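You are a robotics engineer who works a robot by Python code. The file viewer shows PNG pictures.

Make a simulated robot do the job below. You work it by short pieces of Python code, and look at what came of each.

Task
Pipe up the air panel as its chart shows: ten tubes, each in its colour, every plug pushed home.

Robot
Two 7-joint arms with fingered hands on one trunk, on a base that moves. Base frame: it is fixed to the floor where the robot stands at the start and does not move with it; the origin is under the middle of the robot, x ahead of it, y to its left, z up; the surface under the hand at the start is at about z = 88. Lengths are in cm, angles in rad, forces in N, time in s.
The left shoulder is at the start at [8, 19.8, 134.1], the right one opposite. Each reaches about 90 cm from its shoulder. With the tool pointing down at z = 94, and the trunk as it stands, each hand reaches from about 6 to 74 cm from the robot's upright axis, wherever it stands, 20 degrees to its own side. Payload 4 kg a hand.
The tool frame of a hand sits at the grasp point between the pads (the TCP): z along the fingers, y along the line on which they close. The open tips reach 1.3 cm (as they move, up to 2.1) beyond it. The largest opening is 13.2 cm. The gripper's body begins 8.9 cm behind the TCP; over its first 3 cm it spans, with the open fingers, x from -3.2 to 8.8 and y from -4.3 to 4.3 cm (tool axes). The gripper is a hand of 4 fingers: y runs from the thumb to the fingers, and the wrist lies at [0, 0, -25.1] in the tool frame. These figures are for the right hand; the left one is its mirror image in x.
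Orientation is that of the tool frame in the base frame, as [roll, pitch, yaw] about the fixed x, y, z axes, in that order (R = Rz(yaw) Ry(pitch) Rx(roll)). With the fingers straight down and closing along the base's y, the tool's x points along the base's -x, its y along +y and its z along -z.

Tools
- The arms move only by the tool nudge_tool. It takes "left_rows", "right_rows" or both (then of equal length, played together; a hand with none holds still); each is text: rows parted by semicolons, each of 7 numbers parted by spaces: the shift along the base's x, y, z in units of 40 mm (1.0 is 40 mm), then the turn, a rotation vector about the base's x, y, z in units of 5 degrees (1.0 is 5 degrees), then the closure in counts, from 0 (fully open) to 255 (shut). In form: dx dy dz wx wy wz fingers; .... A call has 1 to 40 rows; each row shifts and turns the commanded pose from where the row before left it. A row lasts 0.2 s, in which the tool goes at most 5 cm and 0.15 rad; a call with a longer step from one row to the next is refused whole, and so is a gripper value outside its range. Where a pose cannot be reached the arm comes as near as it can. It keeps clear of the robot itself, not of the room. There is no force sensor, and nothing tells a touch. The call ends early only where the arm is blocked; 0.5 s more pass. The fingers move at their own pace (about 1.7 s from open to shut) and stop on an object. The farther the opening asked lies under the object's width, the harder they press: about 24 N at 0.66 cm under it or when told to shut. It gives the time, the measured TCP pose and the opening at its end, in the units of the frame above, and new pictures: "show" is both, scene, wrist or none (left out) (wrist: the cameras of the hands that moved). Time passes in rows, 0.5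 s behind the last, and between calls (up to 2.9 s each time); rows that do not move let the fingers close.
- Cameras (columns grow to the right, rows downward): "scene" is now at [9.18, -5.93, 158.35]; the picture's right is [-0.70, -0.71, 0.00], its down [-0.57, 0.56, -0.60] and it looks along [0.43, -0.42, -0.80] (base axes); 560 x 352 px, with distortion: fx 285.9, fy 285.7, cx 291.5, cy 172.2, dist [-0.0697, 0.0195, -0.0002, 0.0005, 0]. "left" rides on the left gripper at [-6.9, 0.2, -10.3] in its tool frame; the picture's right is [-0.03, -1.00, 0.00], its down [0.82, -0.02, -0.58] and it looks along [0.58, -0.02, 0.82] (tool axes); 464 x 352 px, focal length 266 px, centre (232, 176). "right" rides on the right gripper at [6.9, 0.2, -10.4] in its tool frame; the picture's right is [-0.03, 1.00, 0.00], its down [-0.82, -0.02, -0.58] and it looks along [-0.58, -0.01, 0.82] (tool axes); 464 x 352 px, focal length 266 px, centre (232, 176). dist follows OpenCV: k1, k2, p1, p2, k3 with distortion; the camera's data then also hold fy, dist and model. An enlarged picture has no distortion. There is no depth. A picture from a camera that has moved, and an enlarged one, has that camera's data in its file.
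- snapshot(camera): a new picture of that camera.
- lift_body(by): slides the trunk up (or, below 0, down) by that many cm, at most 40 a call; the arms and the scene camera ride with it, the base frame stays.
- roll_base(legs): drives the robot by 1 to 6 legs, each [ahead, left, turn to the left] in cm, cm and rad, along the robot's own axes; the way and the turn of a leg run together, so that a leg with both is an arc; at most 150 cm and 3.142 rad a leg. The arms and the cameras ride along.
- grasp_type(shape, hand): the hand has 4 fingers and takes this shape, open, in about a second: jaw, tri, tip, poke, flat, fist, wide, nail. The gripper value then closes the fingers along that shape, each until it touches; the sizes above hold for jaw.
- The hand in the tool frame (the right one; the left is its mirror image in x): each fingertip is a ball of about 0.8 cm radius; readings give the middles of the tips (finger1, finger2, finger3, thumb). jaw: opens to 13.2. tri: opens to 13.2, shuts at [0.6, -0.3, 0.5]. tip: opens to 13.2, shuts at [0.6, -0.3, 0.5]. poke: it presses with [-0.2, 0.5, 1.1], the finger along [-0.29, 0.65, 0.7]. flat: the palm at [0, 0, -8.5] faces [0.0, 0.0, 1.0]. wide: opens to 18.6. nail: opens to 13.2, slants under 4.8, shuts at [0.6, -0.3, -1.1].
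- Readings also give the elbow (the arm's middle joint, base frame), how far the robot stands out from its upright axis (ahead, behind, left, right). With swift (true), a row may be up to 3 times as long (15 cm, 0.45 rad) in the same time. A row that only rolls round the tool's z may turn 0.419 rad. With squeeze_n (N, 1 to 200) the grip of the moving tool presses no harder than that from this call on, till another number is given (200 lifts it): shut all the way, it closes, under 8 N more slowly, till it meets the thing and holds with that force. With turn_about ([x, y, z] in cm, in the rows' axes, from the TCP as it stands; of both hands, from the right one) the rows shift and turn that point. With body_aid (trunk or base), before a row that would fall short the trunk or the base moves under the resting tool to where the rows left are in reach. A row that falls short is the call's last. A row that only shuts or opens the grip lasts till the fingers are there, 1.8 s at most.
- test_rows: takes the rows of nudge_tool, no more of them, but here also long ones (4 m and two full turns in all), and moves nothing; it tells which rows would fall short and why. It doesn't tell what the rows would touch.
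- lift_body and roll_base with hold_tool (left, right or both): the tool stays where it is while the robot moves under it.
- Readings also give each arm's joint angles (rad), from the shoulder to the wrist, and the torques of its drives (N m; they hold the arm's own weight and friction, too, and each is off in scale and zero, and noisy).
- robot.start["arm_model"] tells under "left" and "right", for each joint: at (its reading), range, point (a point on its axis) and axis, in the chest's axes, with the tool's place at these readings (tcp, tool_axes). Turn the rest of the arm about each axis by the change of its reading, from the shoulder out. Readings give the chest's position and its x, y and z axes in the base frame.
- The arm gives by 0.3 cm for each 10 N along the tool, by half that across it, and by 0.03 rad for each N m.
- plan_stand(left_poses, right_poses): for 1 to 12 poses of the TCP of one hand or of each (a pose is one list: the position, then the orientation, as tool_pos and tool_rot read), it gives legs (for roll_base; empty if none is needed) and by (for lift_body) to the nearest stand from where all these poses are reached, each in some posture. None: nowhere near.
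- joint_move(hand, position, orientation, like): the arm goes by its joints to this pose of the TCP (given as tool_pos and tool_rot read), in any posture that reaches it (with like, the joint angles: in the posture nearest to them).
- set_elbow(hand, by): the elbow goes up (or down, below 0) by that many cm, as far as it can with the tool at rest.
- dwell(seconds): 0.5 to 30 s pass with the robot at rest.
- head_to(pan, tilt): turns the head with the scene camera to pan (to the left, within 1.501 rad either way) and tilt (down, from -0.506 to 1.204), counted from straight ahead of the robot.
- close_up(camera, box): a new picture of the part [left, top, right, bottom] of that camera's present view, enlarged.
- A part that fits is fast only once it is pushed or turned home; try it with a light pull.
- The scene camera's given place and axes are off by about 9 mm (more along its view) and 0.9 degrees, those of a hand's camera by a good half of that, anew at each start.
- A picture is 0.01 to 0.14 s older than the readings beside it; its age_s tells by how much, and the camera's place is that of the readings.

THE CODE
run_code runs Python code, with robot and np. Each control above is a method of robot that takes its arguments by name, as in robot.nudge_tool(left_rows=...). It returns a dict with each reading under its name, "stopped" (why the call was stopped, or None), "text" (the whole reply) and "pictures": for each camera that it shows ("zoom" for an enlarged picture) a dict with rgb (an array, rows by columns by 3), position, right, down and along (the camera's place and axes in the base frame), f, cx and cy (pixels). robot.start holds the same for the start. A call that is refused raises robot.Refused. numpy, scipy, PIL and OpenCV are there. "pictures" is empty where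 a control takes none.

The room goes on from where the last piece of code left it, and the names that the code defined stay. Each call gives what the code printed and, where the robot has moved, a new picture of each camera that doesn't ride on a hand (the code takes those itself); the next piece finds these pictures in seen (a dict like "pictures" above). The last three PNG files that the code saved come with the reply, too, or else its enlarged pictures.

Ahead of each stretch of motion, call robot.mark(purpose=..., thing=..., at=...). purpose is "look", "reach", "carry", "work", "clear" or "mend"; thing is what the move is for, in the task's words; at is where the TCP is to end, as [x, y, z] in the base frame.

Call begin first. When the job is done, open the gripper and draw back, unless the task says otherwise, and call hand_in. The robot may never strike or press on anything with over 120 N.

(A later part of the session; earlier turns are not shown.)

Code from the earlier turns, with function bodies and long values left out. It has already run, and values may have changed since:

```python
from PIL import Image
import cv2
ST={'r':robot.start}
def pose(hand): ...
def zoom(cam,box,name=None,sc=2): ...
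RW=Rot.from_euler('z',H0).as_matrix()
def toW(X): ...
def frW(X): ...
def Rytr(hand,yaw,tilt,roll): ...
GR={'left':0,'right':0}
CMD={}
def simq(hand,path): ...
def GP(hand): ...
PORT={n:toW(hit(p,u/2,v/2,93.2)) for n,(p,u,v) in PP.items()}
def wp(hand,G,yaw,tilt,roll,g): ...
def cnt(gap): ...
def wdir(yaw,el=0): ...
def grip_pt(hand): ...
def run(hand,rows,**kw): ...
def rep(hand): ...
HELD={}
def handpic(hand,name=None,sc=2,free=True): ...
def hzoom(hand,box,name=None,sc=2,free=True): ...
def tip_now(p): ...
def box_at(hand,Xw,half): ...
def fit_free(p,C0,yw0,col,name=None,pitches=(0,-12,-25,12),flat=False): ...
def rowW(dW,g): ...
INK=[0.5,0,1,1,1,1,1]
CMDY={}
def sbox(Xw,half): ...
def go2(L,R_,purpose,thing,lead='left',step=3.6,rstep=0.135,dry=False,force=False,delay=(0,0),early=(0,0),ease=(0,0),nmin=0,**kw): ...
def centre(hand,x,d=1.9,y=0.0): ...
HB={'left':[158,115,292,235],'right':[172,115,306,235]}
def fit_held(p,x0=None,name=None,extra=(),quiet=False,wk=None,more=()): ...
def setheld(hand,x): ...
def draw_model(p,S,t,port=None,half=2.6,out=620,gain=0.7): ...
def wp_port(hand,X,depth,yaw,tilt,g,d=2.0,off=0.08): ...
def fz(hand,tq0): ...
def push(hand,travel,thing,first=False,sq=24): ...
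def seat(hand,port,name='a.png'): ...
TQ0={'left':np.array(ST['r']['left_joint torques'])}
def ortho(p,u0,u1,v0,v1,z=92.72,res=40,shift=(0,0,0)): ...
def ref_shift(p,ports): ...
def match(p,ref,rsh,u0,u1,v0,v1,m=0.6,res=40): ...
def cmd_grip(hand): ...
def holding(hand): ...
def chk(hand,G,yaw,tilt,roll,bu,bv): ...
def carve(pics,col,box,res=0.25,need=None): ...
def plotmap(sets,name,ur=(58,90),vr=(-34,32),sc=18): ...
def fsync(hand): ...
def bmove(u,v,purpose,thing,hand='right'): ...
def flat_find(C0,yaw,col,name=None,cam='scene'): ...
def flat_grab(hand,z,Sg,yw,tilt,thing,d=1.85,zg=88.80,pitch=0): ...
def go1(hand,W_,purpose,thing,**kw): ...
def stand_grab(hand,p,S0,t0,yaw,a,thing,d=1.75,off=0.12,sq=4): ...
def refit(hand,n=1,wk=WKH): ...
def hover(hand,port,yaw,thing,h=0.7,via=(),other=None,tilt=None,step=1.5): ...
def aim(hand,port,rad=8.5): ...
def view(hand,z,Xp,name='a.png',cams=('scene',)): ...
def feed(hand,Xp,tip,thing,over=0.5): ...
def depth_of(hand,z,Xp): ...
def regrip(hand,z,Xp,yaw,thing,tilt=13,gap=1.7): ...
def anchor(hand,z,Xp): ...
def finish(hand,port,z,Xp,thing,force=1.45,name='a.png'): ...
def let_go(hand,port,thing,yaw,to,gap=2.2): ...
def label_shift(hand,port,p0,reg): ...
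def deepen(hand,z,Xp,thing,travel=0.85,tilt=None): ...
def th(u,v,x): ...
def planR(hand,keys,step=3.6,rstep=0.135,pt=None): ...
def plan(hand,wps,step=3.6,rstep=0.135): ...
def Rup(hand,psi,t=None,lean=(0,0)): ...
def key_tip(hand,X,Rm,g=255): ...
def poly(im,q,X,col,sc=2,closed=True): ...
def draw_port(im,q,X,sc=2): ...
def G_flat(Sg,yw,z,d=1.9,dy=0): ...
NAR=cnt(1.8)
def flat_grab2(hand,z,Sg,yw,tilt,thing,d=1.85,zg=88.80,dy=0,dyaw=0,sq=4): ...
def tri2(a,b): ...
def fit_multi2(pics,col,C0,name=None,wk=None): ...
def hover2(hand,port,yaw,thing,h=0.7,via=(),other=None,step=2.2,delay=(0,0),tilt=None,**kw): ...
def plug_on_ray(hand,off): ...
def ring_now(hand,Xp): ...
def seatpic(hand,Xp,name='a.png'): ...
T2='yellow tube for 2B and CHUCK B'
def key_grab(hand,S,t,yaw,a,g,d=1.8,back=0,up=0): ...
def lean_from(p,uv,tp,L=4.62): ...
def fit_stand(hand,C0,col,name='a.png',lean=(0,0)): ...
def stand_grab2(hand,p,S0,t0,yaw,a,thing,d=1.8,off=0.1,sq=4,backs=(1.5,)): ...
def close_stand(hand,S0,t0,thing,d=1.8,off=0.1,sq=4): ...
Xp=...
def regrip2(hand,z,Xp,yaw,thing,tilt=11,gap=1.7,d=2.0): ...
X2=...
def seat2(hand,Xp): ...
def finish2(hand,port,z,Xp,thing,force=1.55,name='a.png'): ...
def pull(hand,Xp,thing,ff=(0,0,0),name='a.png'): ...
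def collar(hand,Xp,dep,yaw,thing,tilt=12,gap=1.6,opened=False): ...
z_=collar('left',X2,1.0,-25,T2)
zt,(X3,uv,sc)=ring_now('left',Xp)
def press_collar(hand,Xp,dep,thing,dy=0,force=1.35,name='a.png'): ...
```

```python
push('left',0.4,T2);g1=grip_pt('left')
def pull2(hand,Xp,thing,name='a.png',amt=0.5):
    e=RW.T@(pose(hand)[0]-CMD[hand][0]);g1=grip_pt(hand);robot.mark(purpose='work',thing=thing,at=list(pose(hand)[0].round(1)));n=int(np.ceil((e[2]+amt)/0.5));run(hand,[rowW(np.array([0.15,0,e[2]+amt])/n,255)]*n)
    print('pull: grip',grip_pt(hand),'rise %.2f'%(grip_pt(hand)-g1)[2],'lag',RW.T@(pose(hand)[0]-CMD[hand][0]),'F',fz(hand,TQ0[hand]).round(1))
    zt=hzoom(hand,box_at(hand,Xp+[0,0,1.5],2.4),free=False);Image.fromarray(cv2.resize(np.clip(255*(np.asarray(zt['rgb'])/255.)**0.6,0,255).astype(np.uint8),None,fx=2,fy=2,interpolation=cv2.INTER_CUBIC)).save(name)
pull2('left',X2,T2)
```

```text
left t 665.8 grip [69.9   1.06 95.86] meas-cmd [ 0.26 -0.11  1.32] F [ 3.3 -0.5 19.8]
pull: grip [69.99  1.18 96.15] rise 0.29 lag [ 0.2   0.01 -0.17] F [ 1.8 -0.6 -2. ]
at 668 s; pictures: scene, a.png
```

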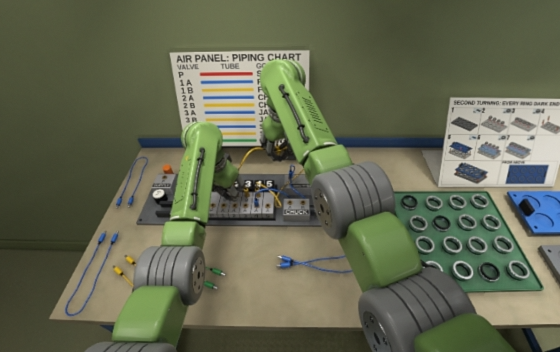

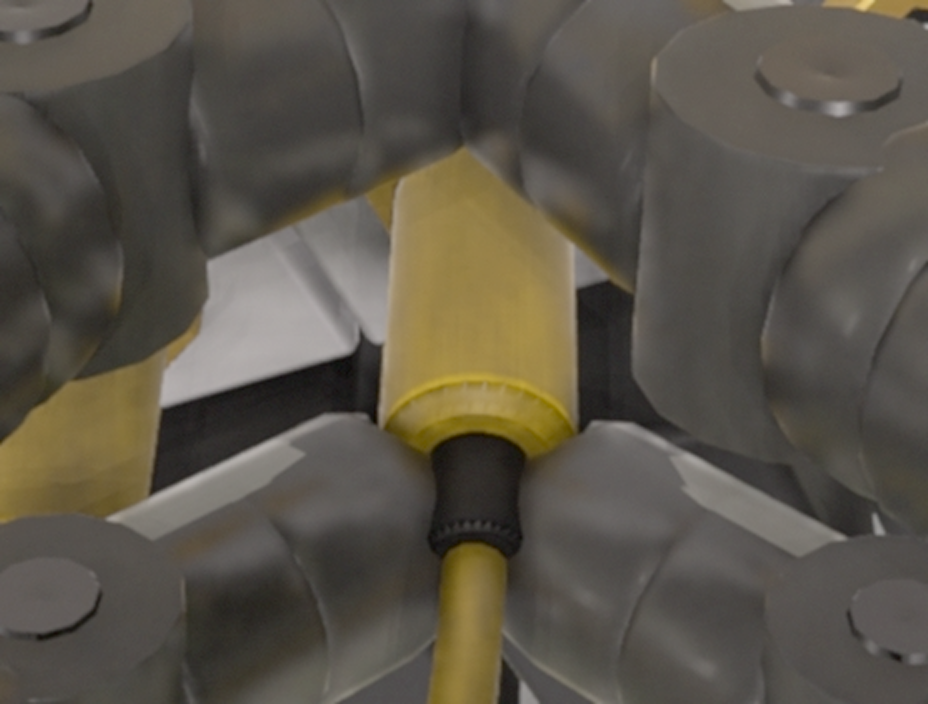

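```python
Lw_=let_go('left','2B',T2,-25,np.array([62,12,104.]));seatpic('left',X2)
```

```text
-0.6781659066497918 195.96390474387957
at 669 s; pictures: scene, a.png
```

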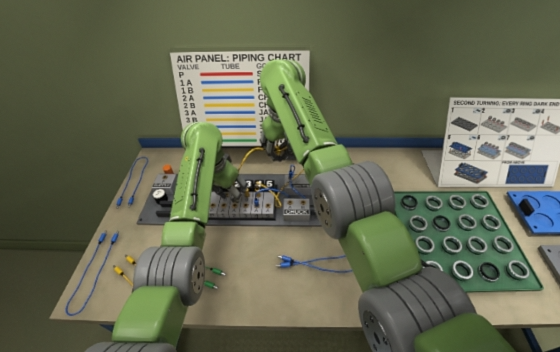

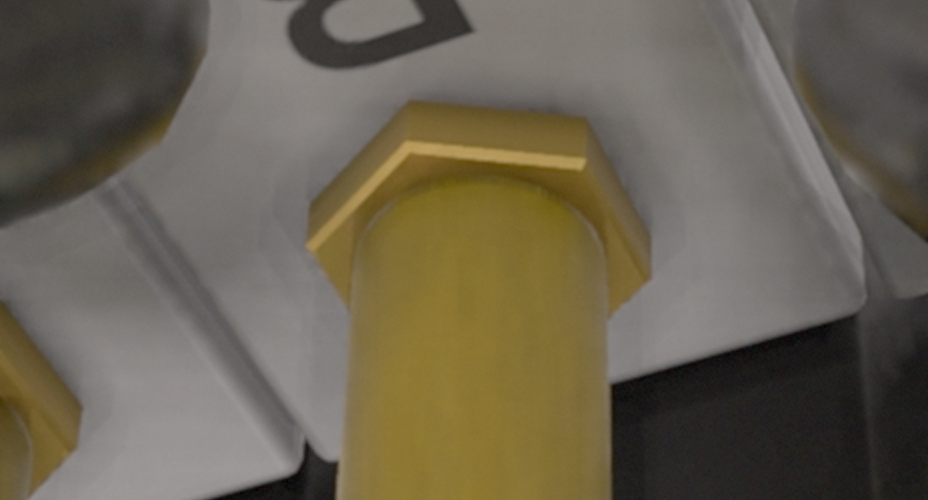

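```python
g0=cmd_grip('left');Lw_=[wp('left',g0-1.6*wdir(-25)+[0,0,0.8],-25,13,180,cnt(2.1)),wp('left',g0-5*wdir(-25)+[0,0,4],-25,16,180,cnt(2.1)),wp('left',np.array([61,11,104.]),-25,18,180,cnt(2.1))]
r=go2(Lw_,[wp('right',np.array([72.5,-9,119.]),15,20,180,255)],'clear',T2,lead='left',step=2.4,delay=(0,4))
if r: zs=zoom('scene',[190,90,350,230],'a.png',2);handpic('right','h.png');zr=refit('right');handpic('left','b.png')
```

```text
left t 672.0 grip [ 60.87  10.91 103.9 ] ytr [-25.1  17.8 180.1] gap 2.0 meas-cmd [-0.13 -0.08 -0.09] tq [-0.08, 12.67, 11.37, 5.32, 0.33, 0.15, 0.01]
right t 672.0 grip [ 72.2   -8.95 118.84] ytr [ 12.7  20.4 181.9] gap 0.0 meas-cmd [-0.3   0.06 -0.17] tq [-0.6, 21.5, 12.6, 6.05, -0.08, 0.14, -0.04]
right held: d 2.03 off 0.34 y -0.05 a 23.2 b 2.2 q 0.92
at 672 s; pictures: scene, a.png, h.png, b.png
```

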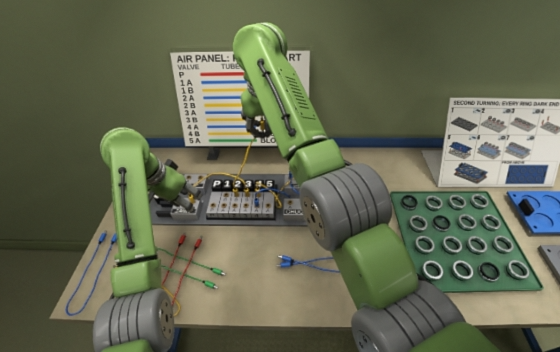

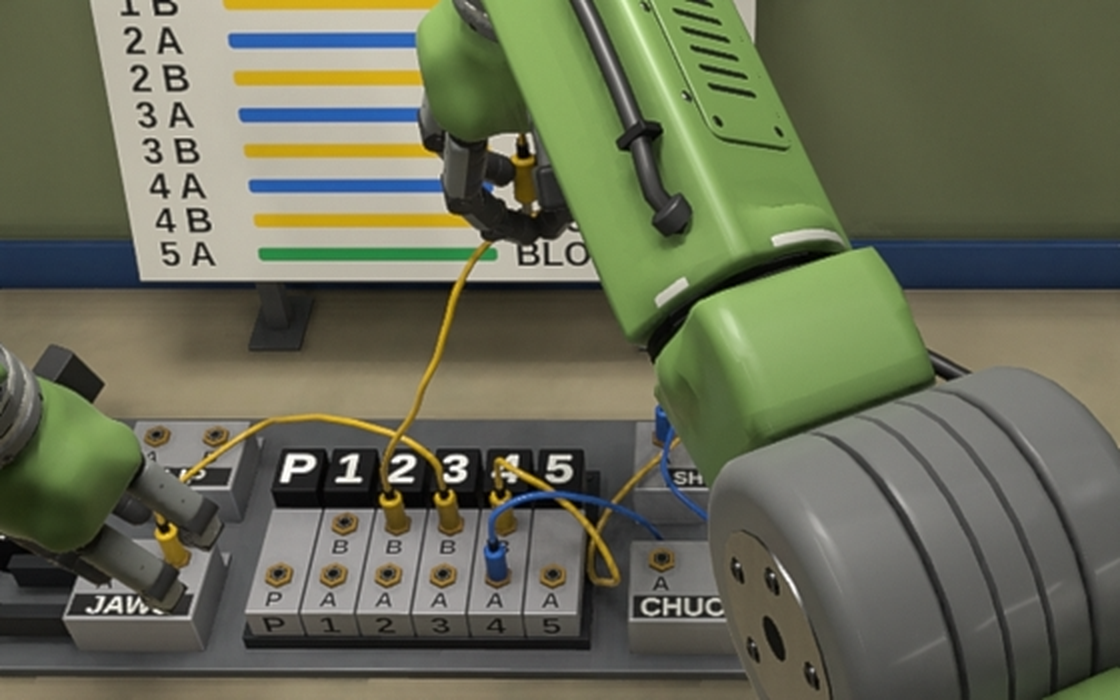

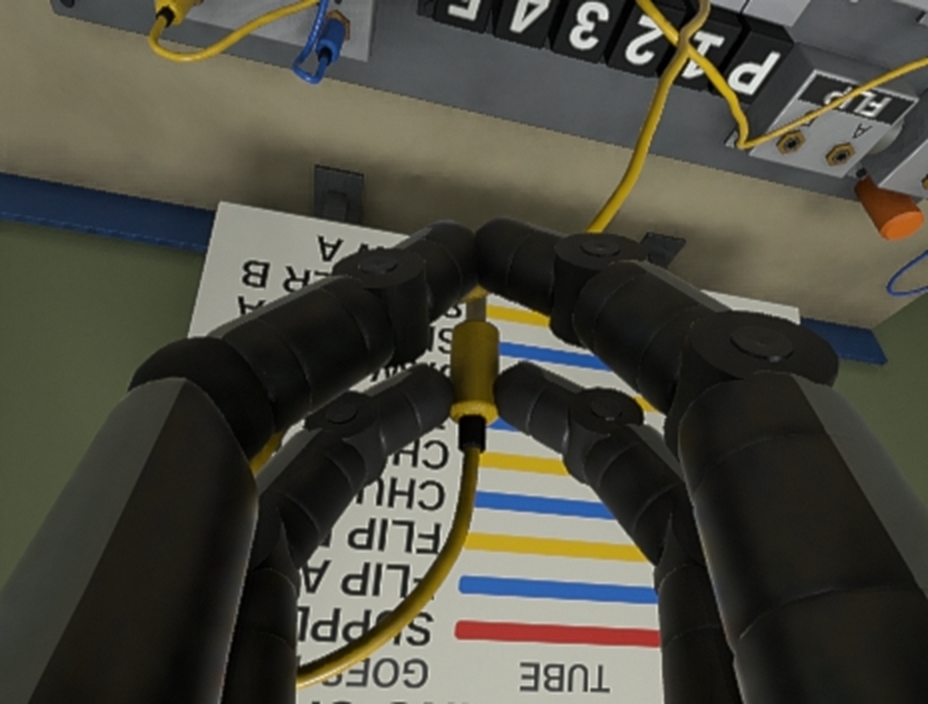

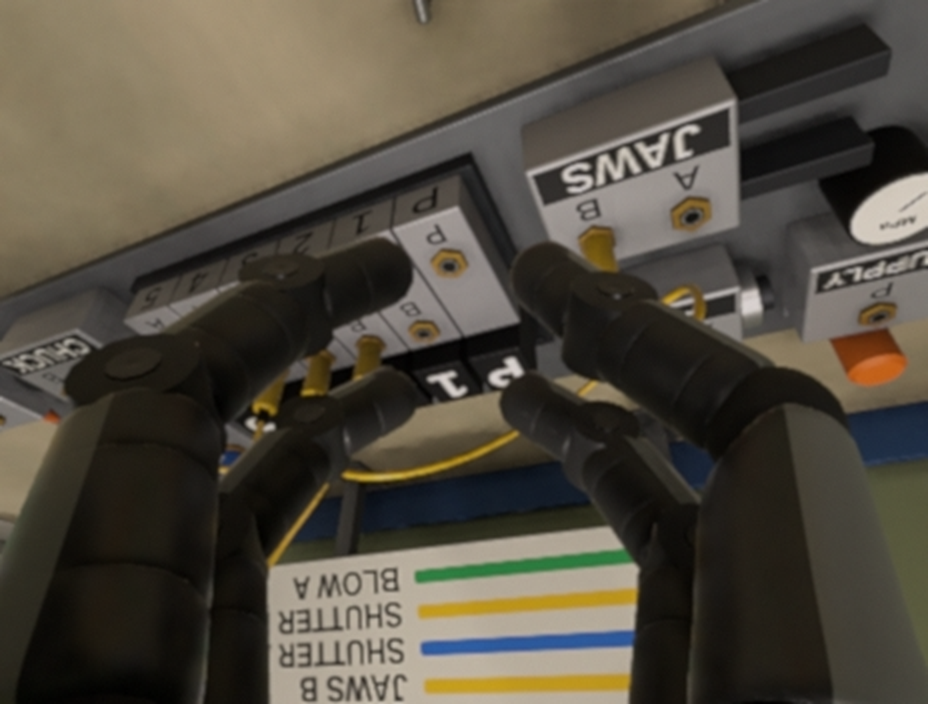

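```python
r=go1('right',[wp('right',np.array([65,-7,122.5]),-12,28,180,255)],'mend',T2,step=2.0)
if r: zs=zoom('scene',[170,80,330,230],'a.png',2);handpic('right','h.png');zr=refit('right')
```

```text
right t 673.9 grip [ 64.77  -6.97 122.17] ytr [-13.1  28.5 180.9] gap 0.0 meas-cmd [-0.23  0.03 -0.35] tq [-0.04, 20.0, 11.93, 5.65, -0.27, 0.02, 0.01]
right held: d 1.99 off 0.27 y -0.04 a 22.8 b 2.4 q 0.85
at 674 s; pictures: scene, a.png, h.png
```

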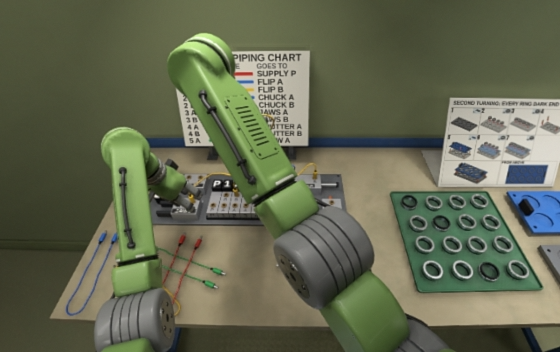

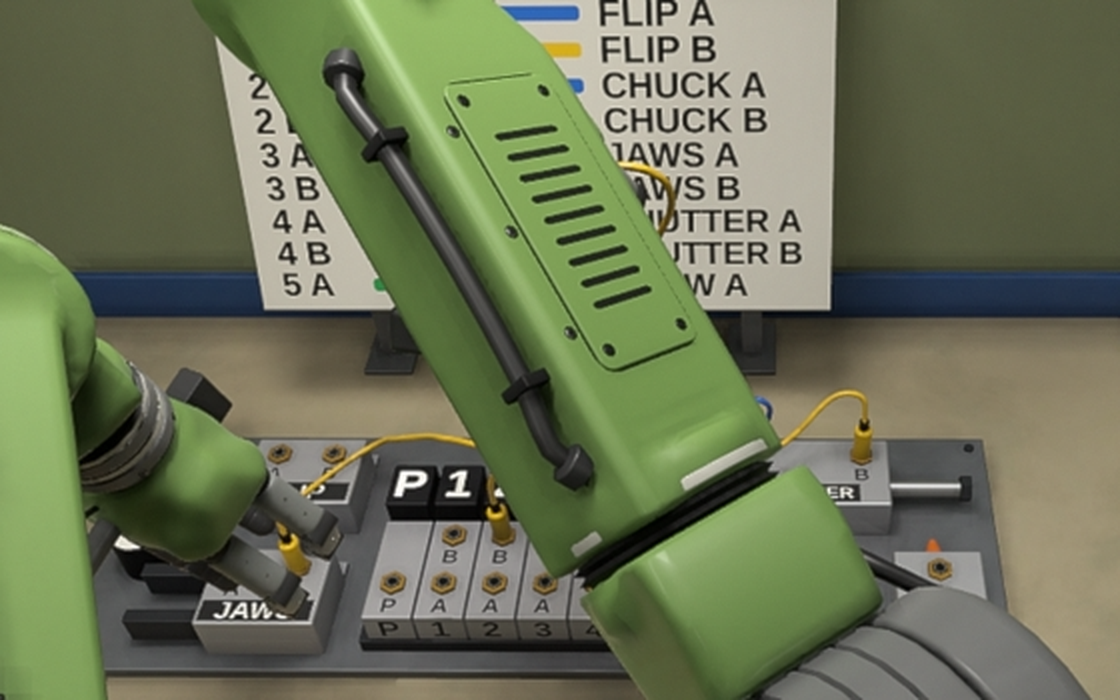

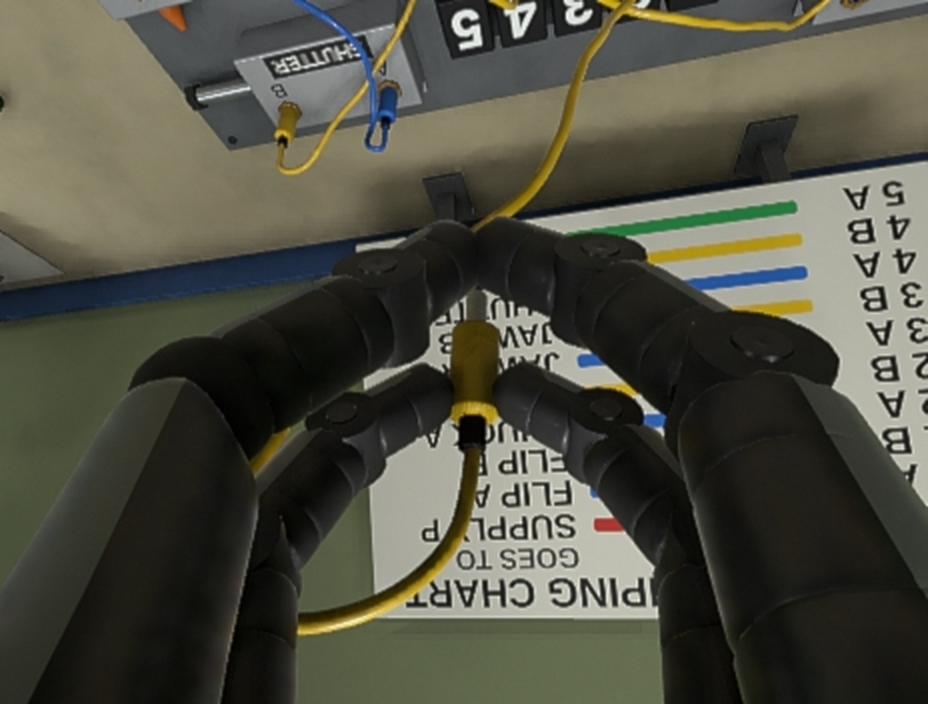

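```python
Rm=Rup('right',25+180);K=[(np.array([60.5,-15,116.]),Rup('right',15+180),255),(np.array([60.5,-21,106.]),Rm,255),(np.array([63.5,-21,100.5]),Rm,255)]
r=go1('right',K,'carry',T2,step=2.6)
if r: zs=zoom('scene',[210,140,360,240],'a.png',2);handpic('right','h.png');zr=refit('right')
```

```text
right t 677.7 grip [ 63.3  -21.02 100.22] ytr [ 16.9  23.3 187.1] gap 0.0 meas-cmd [-0.21 -0.01 -0.29] tq [-0.65, 14.28, 12.71, 6.15, -0.09, 0.42, -0.01]
right held: d 2.06 off 0.42 y -0.05 a 22.3 b 2.2 q 0.84
at 678 s; pictures: scene, a.png, h.png
```

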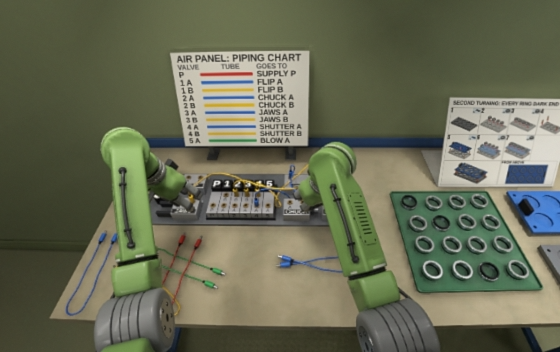

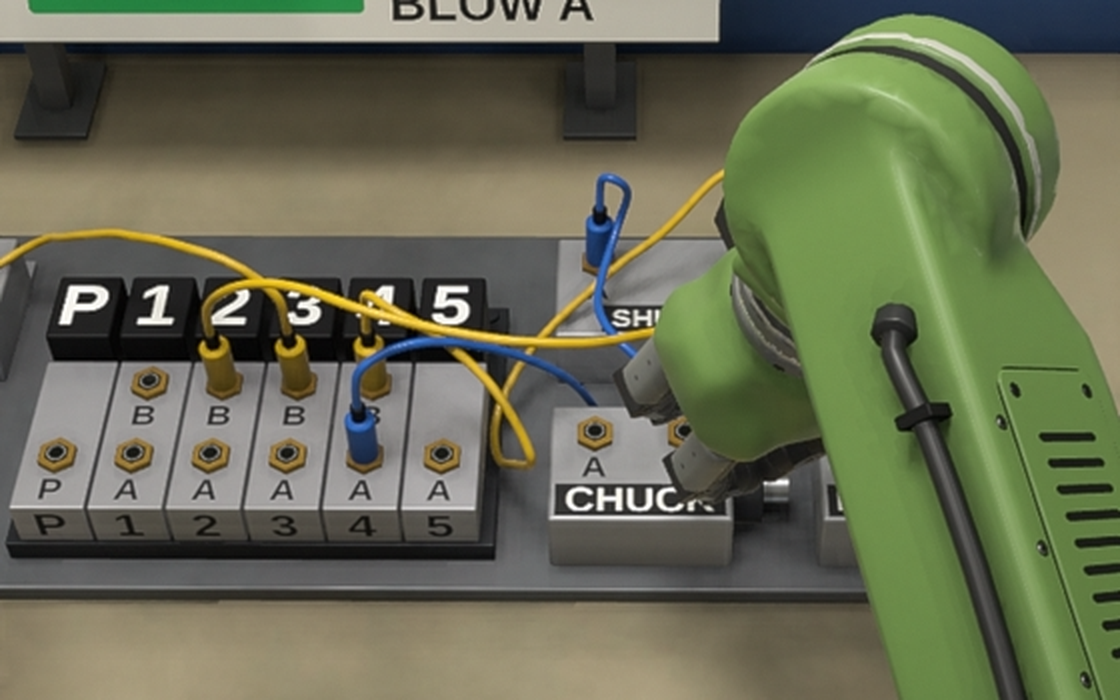

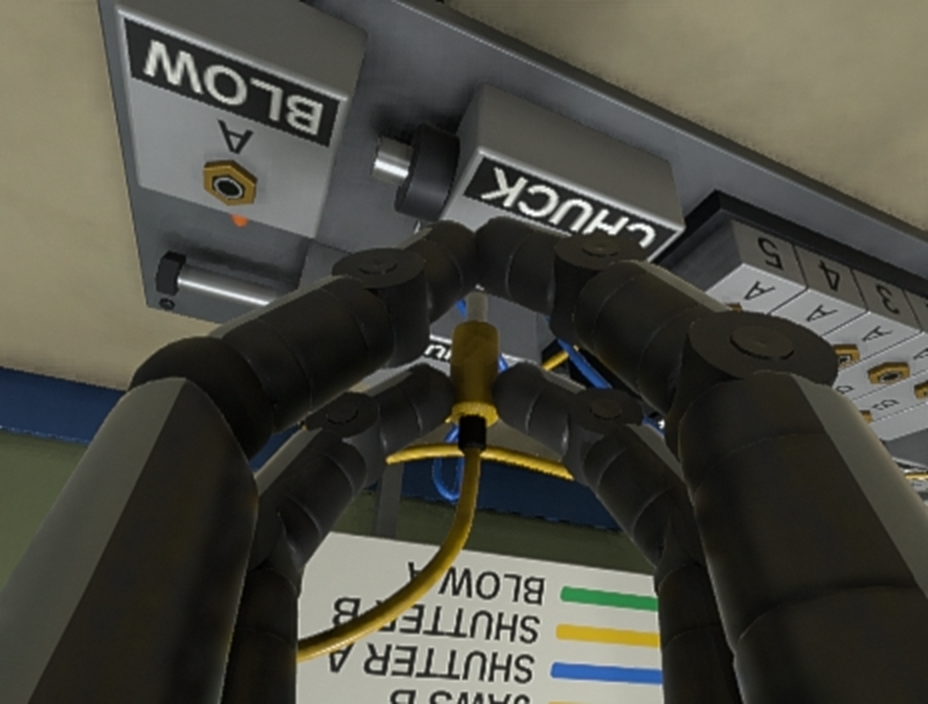

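```python
plug_on_ray('right',0.28);r=hover2('right','CB',20,T2,step=1.5)
if r:
    Xp,tip,t,ok=aim('right','CB',rad=9.5);z=refit('right');p=handpic('right');ls=label_shift('right','CB',p,(62.5,64.6,-21.3,-14.2));print(ls)
    plug_on_ray('right',0.28);print(tip_now(z)[0]-PORT['CB']);view('right',z,Xp)
```

```text
right t 679.2 grip [ 66.38 -19.63  96.86] ytr [ 11.9  22.7 187.1] gap 0.0 meas-cmd [-0.03  0.16 -0.22] tq [0.15, 15.1, 13.47, 6.8, -0.13, 0.35, -0.03]
right held: d 2.13 off 0.56 y -0.05 a 23.5 b 2.4 q 0.76
[('BL', array([-0.17,  0.07]))]
tip-port [0.29 0.16 0.27] axis [-0.01 -0.01 -1.  ] ports seen
right held: d 2.12 off 0.56 y -0.05 a 23.5 b 2.4 q 0.76
(array([-0.1,  0. ,  0. ]), 0.8432496190071106)
(array([-0.08,  0.  ,  0.  ]), 0.8474459648132324)
[-0.09  0.    0.  ]
[-0.15  0.15  0.47]
at 679 s; pictures: scene, a.png
```

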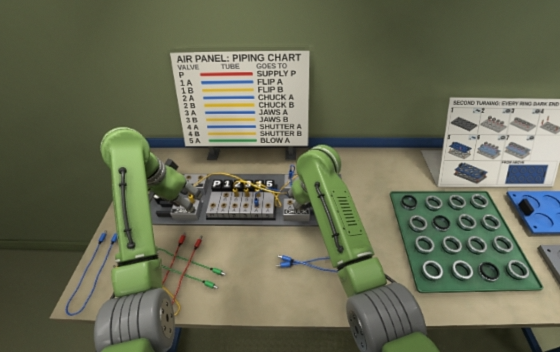

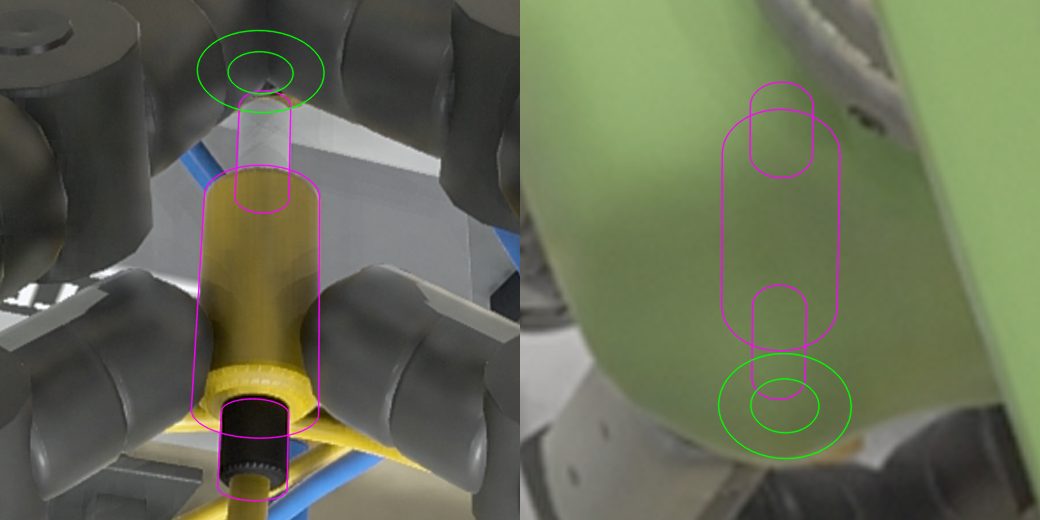

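```python
Xp=PORT['CB']+[-0.11,0.02,0];plug_on_ray('right',0.42);tip,t=tip_now(z);print(tip-Xp)
z=feed('right',Xp,tip,T2,over=0.95);zt,(X2,uv,sc)=ring_now('right',Xp);print(X2-Xp,sc,'depth',depth_of('right',z,Xp),ST['r']['right_fingertips'][1:3],z['P']-CMD['right'][0]);view('right',z,Xp,cams=())
```

```text
[0.09 0.17 0.37]
right held: d 2.04 off 0.50 y -0.06 a 21.3 b 2.9 q 0.72
t 680.5 F [-0.1 -0.4  3.8] tip-port [ 0.06  0.02 -0.95] axis [ 0.02  0.01 -1.  ]
[-0.32 -0.07  0.  ] 1.002336859703064 depth 0.9312089843179336 [[-1.74, 1.08, 0.57], [-1.76, -1.24, 0.49]] [-0.18  0.23 -0.29]
at 682 s; pictures: scene, a.png
```

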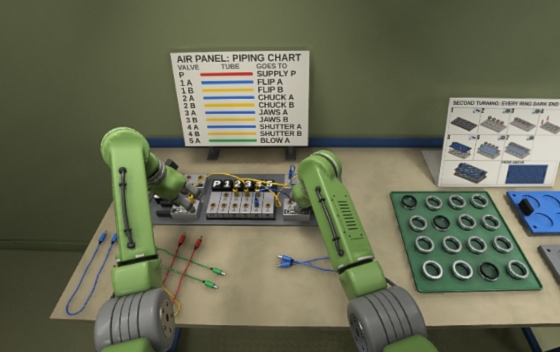

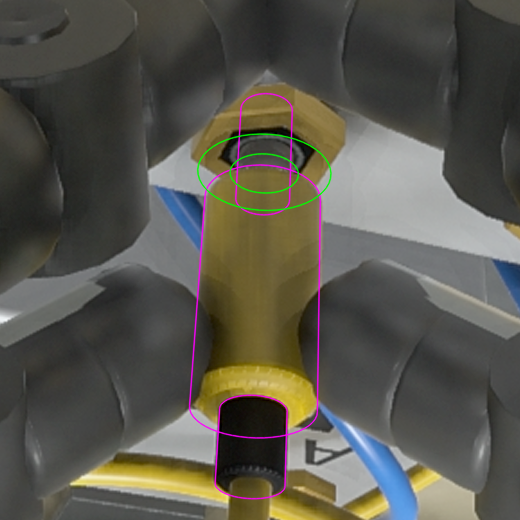

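```python
def collar2(hand,z,yaw,thing,tilt=12,gap=1.6):
    """open and move the tips up to the collar, relative to the plug as it is held"""
    h=HELD[hand];S=CMD[hand][0]+CMD[hand][1]@h['S'];e=np.clip((z['P']-CMD[hand][0])[2],0,0.45);S=toW(S)+[0,0,e];t=RW.T@CMD[hand][1]@h['t']
    G=S+[0,0,3.12]-np.r_[t[:2],0]*1.2-0.03*wdir(yaw);robot.mark(purpose='work',thing=thing,at=list(frW(G).round(1)))
    run(hand,[rowW([0,0,e],255),rowW([0,0,0],cnt(gap))])
    if not go1(hand,[(G,Rytr(hand,yaw,tilt,180),cnt(gap))],'work',thing,step=0.7,rstep=0.09): return None
    CMDY[hand]=[yaw,tilt,180];z=hzoom(hand,[HB[hand][0],105,HB[hand][2],235],free=False);fit_held(z,[3.12,0.05,0,tilt/30,0],wk=INK);return z
x0=HELD['right']['x'].copy();anchor('right',z,X2);setheld('right',(x0+HELD['right']['x'])/2);print(HELD['right']['x'])
z_=collar2('right',z,20,T2);zt,(X3,uv,sc)=ring_now('right',X2);print(X3-X2,sc,tip_now(z_)[1]);view('right',z_,X3,cams=());x1=HELD['right']['x'].copy();dep=anchor('right',z_,X3)
```

```text
in tool: d 1.78 off 0.13 y -0.05 a 21.3 b 2.9
anchored by -0.45, depth 0.70
[ 1.91  0.32 -0.05  0.71  0.1 ]
right t 684.0 grip [ 66.4  -19.85  96.8 ] ytr [ 16.3  12.5 183.3] gap 1.59 meas-cmd [-0.22  0.05 -0.19] tq [-0.54, 16.93, 13.18, 6.12, 0.06, 0.11, -0.01]
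right held: d 2.97 off 0.06 y -0.09 a 10.3 b 1.2 q 0.79
[0.46 0.06 0.  ] 1.1239745616912842 [ 0.03  0.02 -1.  ]
in tool: d 3.09 off 0.17 y -0.10 a 10.3 b 1.2
anchored by 0.16, depth 0.73
at 684 s; pictures: scene, a.png
```

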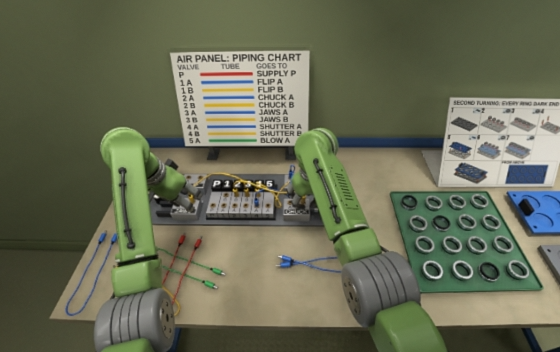

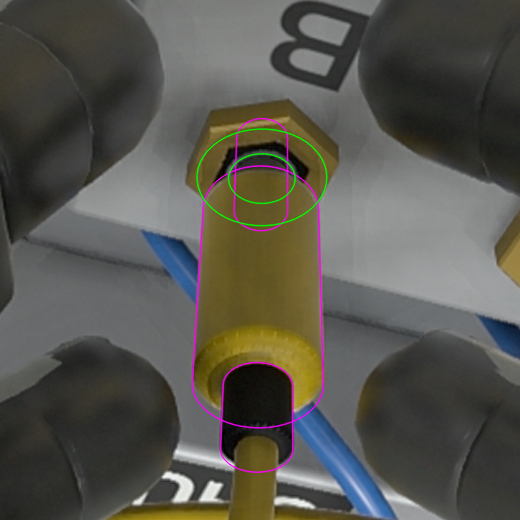

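```python
def press_pull(hand,Xp,dep,thing,dy=0,force=1.8):
    g0=grip_pt(hand);press_collar(hand,Xp,dep,thing,dy=dy,force=force,name='b.png');F=fz(hand,TQ0[hand]);drop=(g0-grip_pt(hand))[2];print('drop %.2f (wanted %.2f)'%(drop,1.28-dep))
    t=ST['r'][hand+'_fingertips'];w=abs(t[1][1]-t[2][1])
    if F[2]>15 and 1.45<w<2.0 and drop>1.28-dep: pull2(hand,Xp,thing);return True
    return False
print(press_pull('right',X3,0.72,T2,dy=-0.1))
```

```text
pressed: grip [ 66.71 -19.68  95.75] lag [0.43 0.27 1.27] F [ 1.1  1.7 19.4] tips [[-1.82, 0.91, 0.53], [-1.81, -0.96, 0.53]]
drop 1.05 (wanted 0.56)
pull: grip [ 66.6  -19.81  96.07] rise 0.32 lag [ 0.17  0.13 -0.14] F [ 0.9  1.9 -1. ]
True
at 687 s; pictures: scene, b.png, a.png
```

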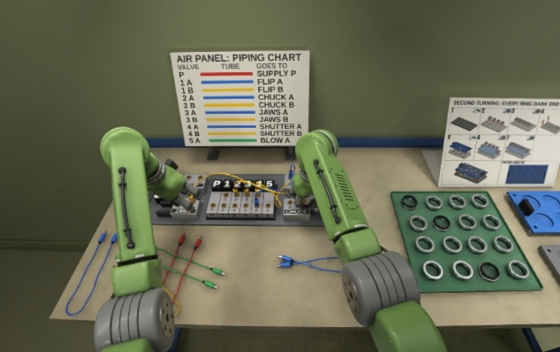

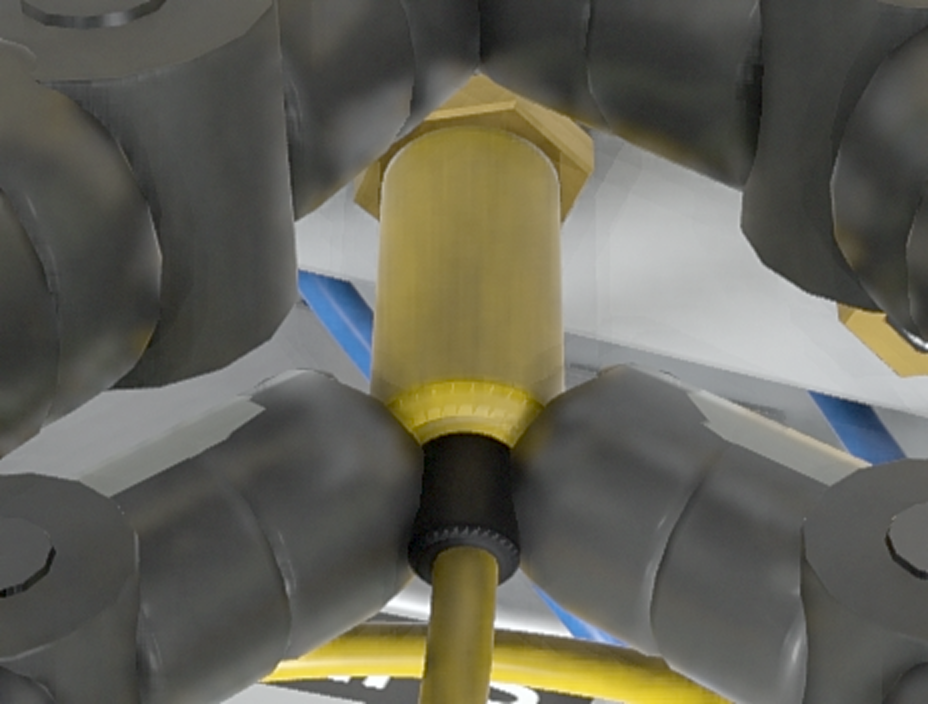

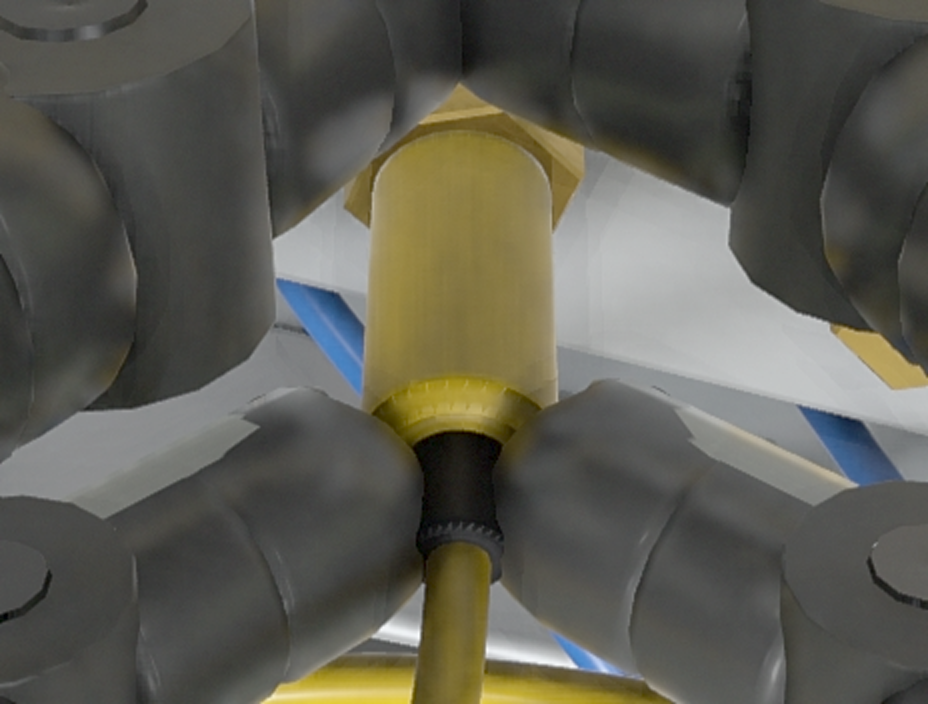

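```python
Lw_=let_go('right','CB',T2,20,np.array([59,-24,104.]));seatpic('right',X3,'b.png');g0=cmd_grip('right')
Lw_=[wp('right',g0-1.8*wdir(20)+[0,0,0.7],20,13,180,cnt(2.1)),wp('right',g0-5*wdir(20)+[0,0,3.5],20,16,180,cnt(2.1)),wp('right',np.array([59,-24,104.]),25,20,180,cnt(2.1))]
r=go1('right',Lw_,'clear',T2,step=2.6)
for b in ((-8,22),(-6,20),(-8,16)): print(b,chk('right',[48.9,28.8,88.8],56,72,0,*b),chk('right',[45.7,31.2,88.8],56,72,0,*b),chk('right',[55,22,135],72,142,5,*b),chk('left',[54,22,90.7],-45,18,180,*b))
zs=zoom('scene',[90,215,230,310],'a.png',2)
```

```text
-0.6768109514704905 205.05308456304815
right t 690.2 grip [ 58.94 -24.1  104.  ] ytr [ 25.1  19.9 179.9] gap 2.2 meas-cmd [-0.06 -0.1   0.01] tq [-0.86, 12.18, 12.6, 6.22, -0.05, 0.29, -0.08]
(-8, 22) (False, array([ 52.,   7.,  15.,  18., 107.,  43.])) (True, array([ 51.,   5.,  12.,  19., 107.,  39.])) (False, array([ 54.,  19.,  27.,  18., 114.,  73.])) (False, array([ 54.,  19.,  26.,  15., 113.,  77.]))
(-6, 20) (False, array([ 51.,   6.,  13.,  18., 107.,  40.])) (True, array([ 50.,   3.,  11.,  19., 107.,  34.])) (False, array([ 52.,  18.,  25.,  18., 112.,  70.])) (False, array([ 51.,  16.,  24.,  16., 111.,  81.]))
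(-8, 16) (False, array([ 53.,   9.,  16.,  17., 108.,  35.])) (True, array([ 52.,   7.,  14.,  17., 107.,  30.])) (False, array([ 55.,  20.,  28.,  16., 114.,  70.])) (False, array([ 52.,  17.,  25.,  17., 112.,  80.]))
at 690 s; pictures: scene, b.png, a.png
```

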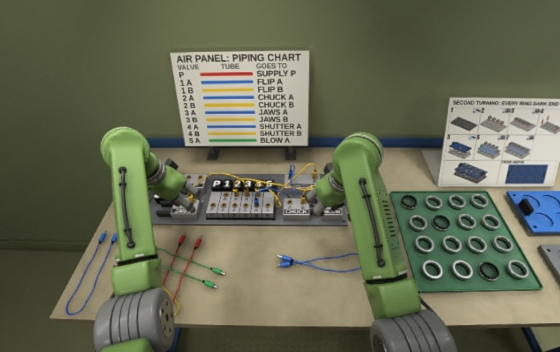

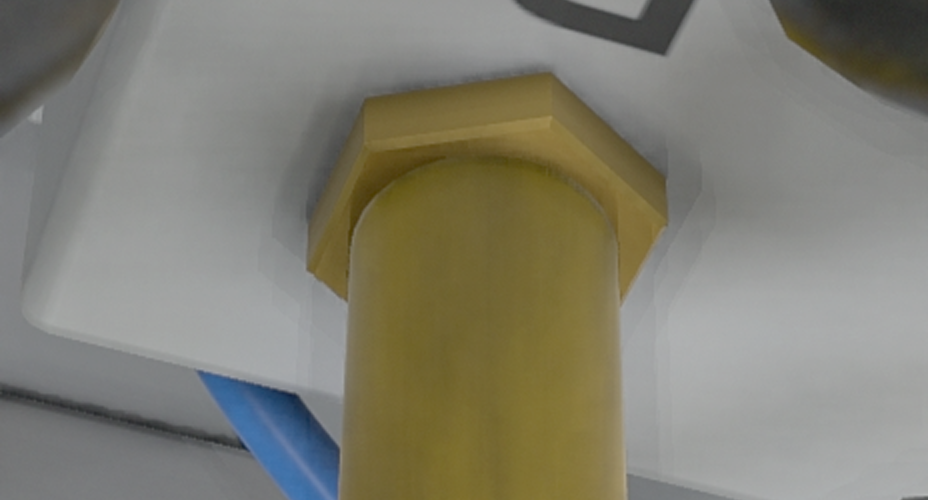

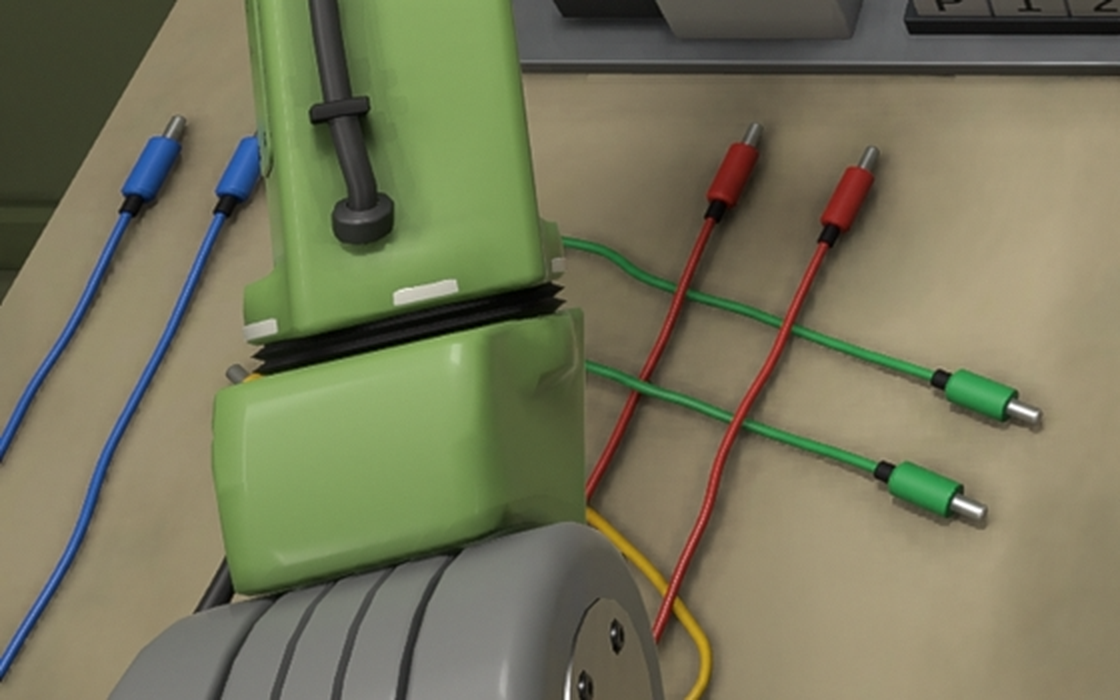

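```python
T3='yellow tube for 1B and FLIP B'
bmove(-8,22,'reach',T3,'right');zs=zoom('scene',sbox(np.array([44,22,88.6]),19),'a.png',2);print(cmd_grip('left'),cmd_grip('right'))
```

```text
base [ -8.17  21.75 135.86] [5.74, -0.25, -0.425]
[ 51.78  48.49 103.96] [ 49.81  13.6  103.99]
at 693 s; pictures: scene, a.png
```

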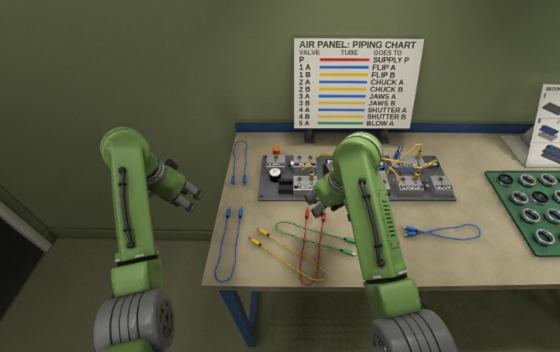

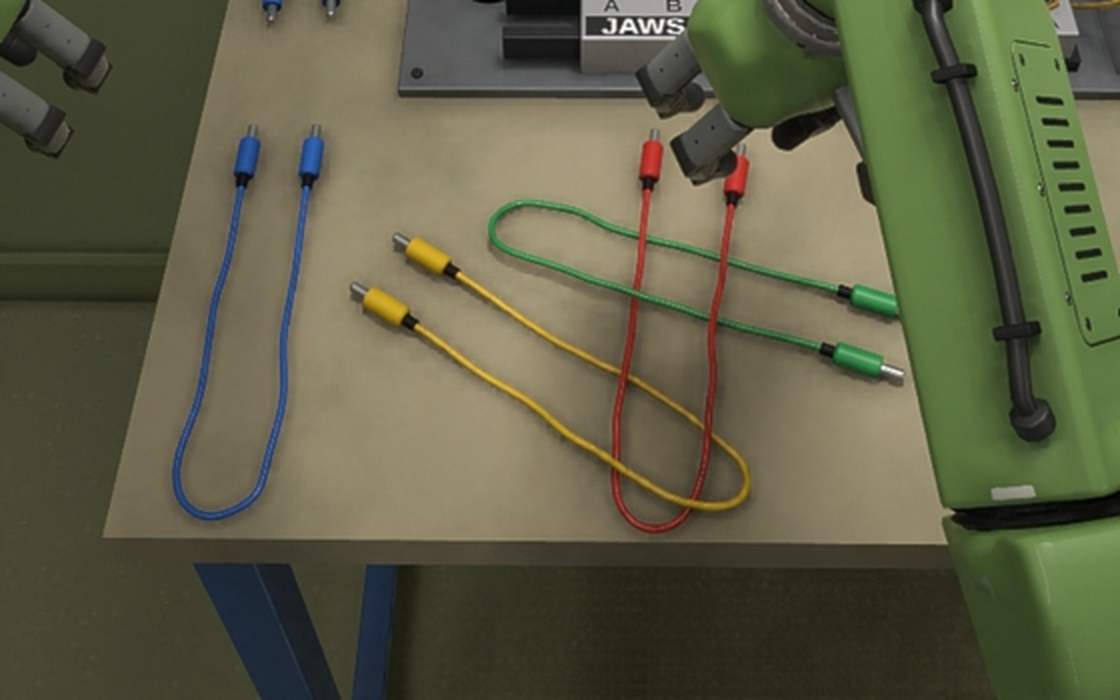

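```python
Sg,yw=flat_find(np.array([49.3,29.4]),56,'y');S2,yw2=flat_find(np.array([46.1,31.7]),56,'y')
W_=[wp('right',np.array([50,22,99.]),48,42,75,NAR),wp('right',G_flat(Sg,yw,91.5,d=1.9,dy=-0.12),yw+3,71,0,NAR)]
path=plan('right',W_);print(simq('right',path)[::3].round(2))
r=go1('right',W_,'reach',T3)
if r:
    z=hzoom('right',box_at('right',Sg-1.0*wdir(yw),3.0));Sg,yw,_=fit_free(z,Sg-1.3*wdir(yw),yw,'y','a.png',flat=True);handpic('right','h.png')
```

```text
plug [49.52 29.78 88.66] yaw 56.2 res 0.012
plug [46.21 31.96 88.66] yaw 55.9 res 0.014
[[-0.18 -0.25  1.41  0.89  0.82 -2.11 -1.02  0.  ]
 [-0.21 -0.3   1.42  0.9   0.8  -1.97 -0.71  0.  ]
 [-0.22 -0.36  1.42  0.91  0.79 -1.81 -0.42  0.  ]
 [-0.23 -0.4   1.4   0.91  0.8  -1.63 -0.16  0.  ]
 [-0.23 -0.44  1.38  0.9   0.85 -1.46  0.07  0.  ]
 [-0.22 -0.45  1.33  0.87  0.94 -1.28  0.24  0.  ]
 [-0.2  -0.43  1.25  0.81  1.12 -1.11  0.34  0.  ]
 [-0.19 -0.36  1.11  0.73  1.39 -1.01  0.36  0.  ]]
right t 698.5 grip [49.47 28.99 91.41] ytr [59.3 70.8  0.1] gap 1.9 meas-cmd [ 0.18 -0.21 -0.09] tq [-0.64, 9.99, 12.65, 6.24, 0.69, 0.35, 0.02]
shoulder [50.07 30.7  88.65] yaw 56.1 pitch -0.7 score 60/70
at 698 s; pictures: scene, a.png, h.png
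```

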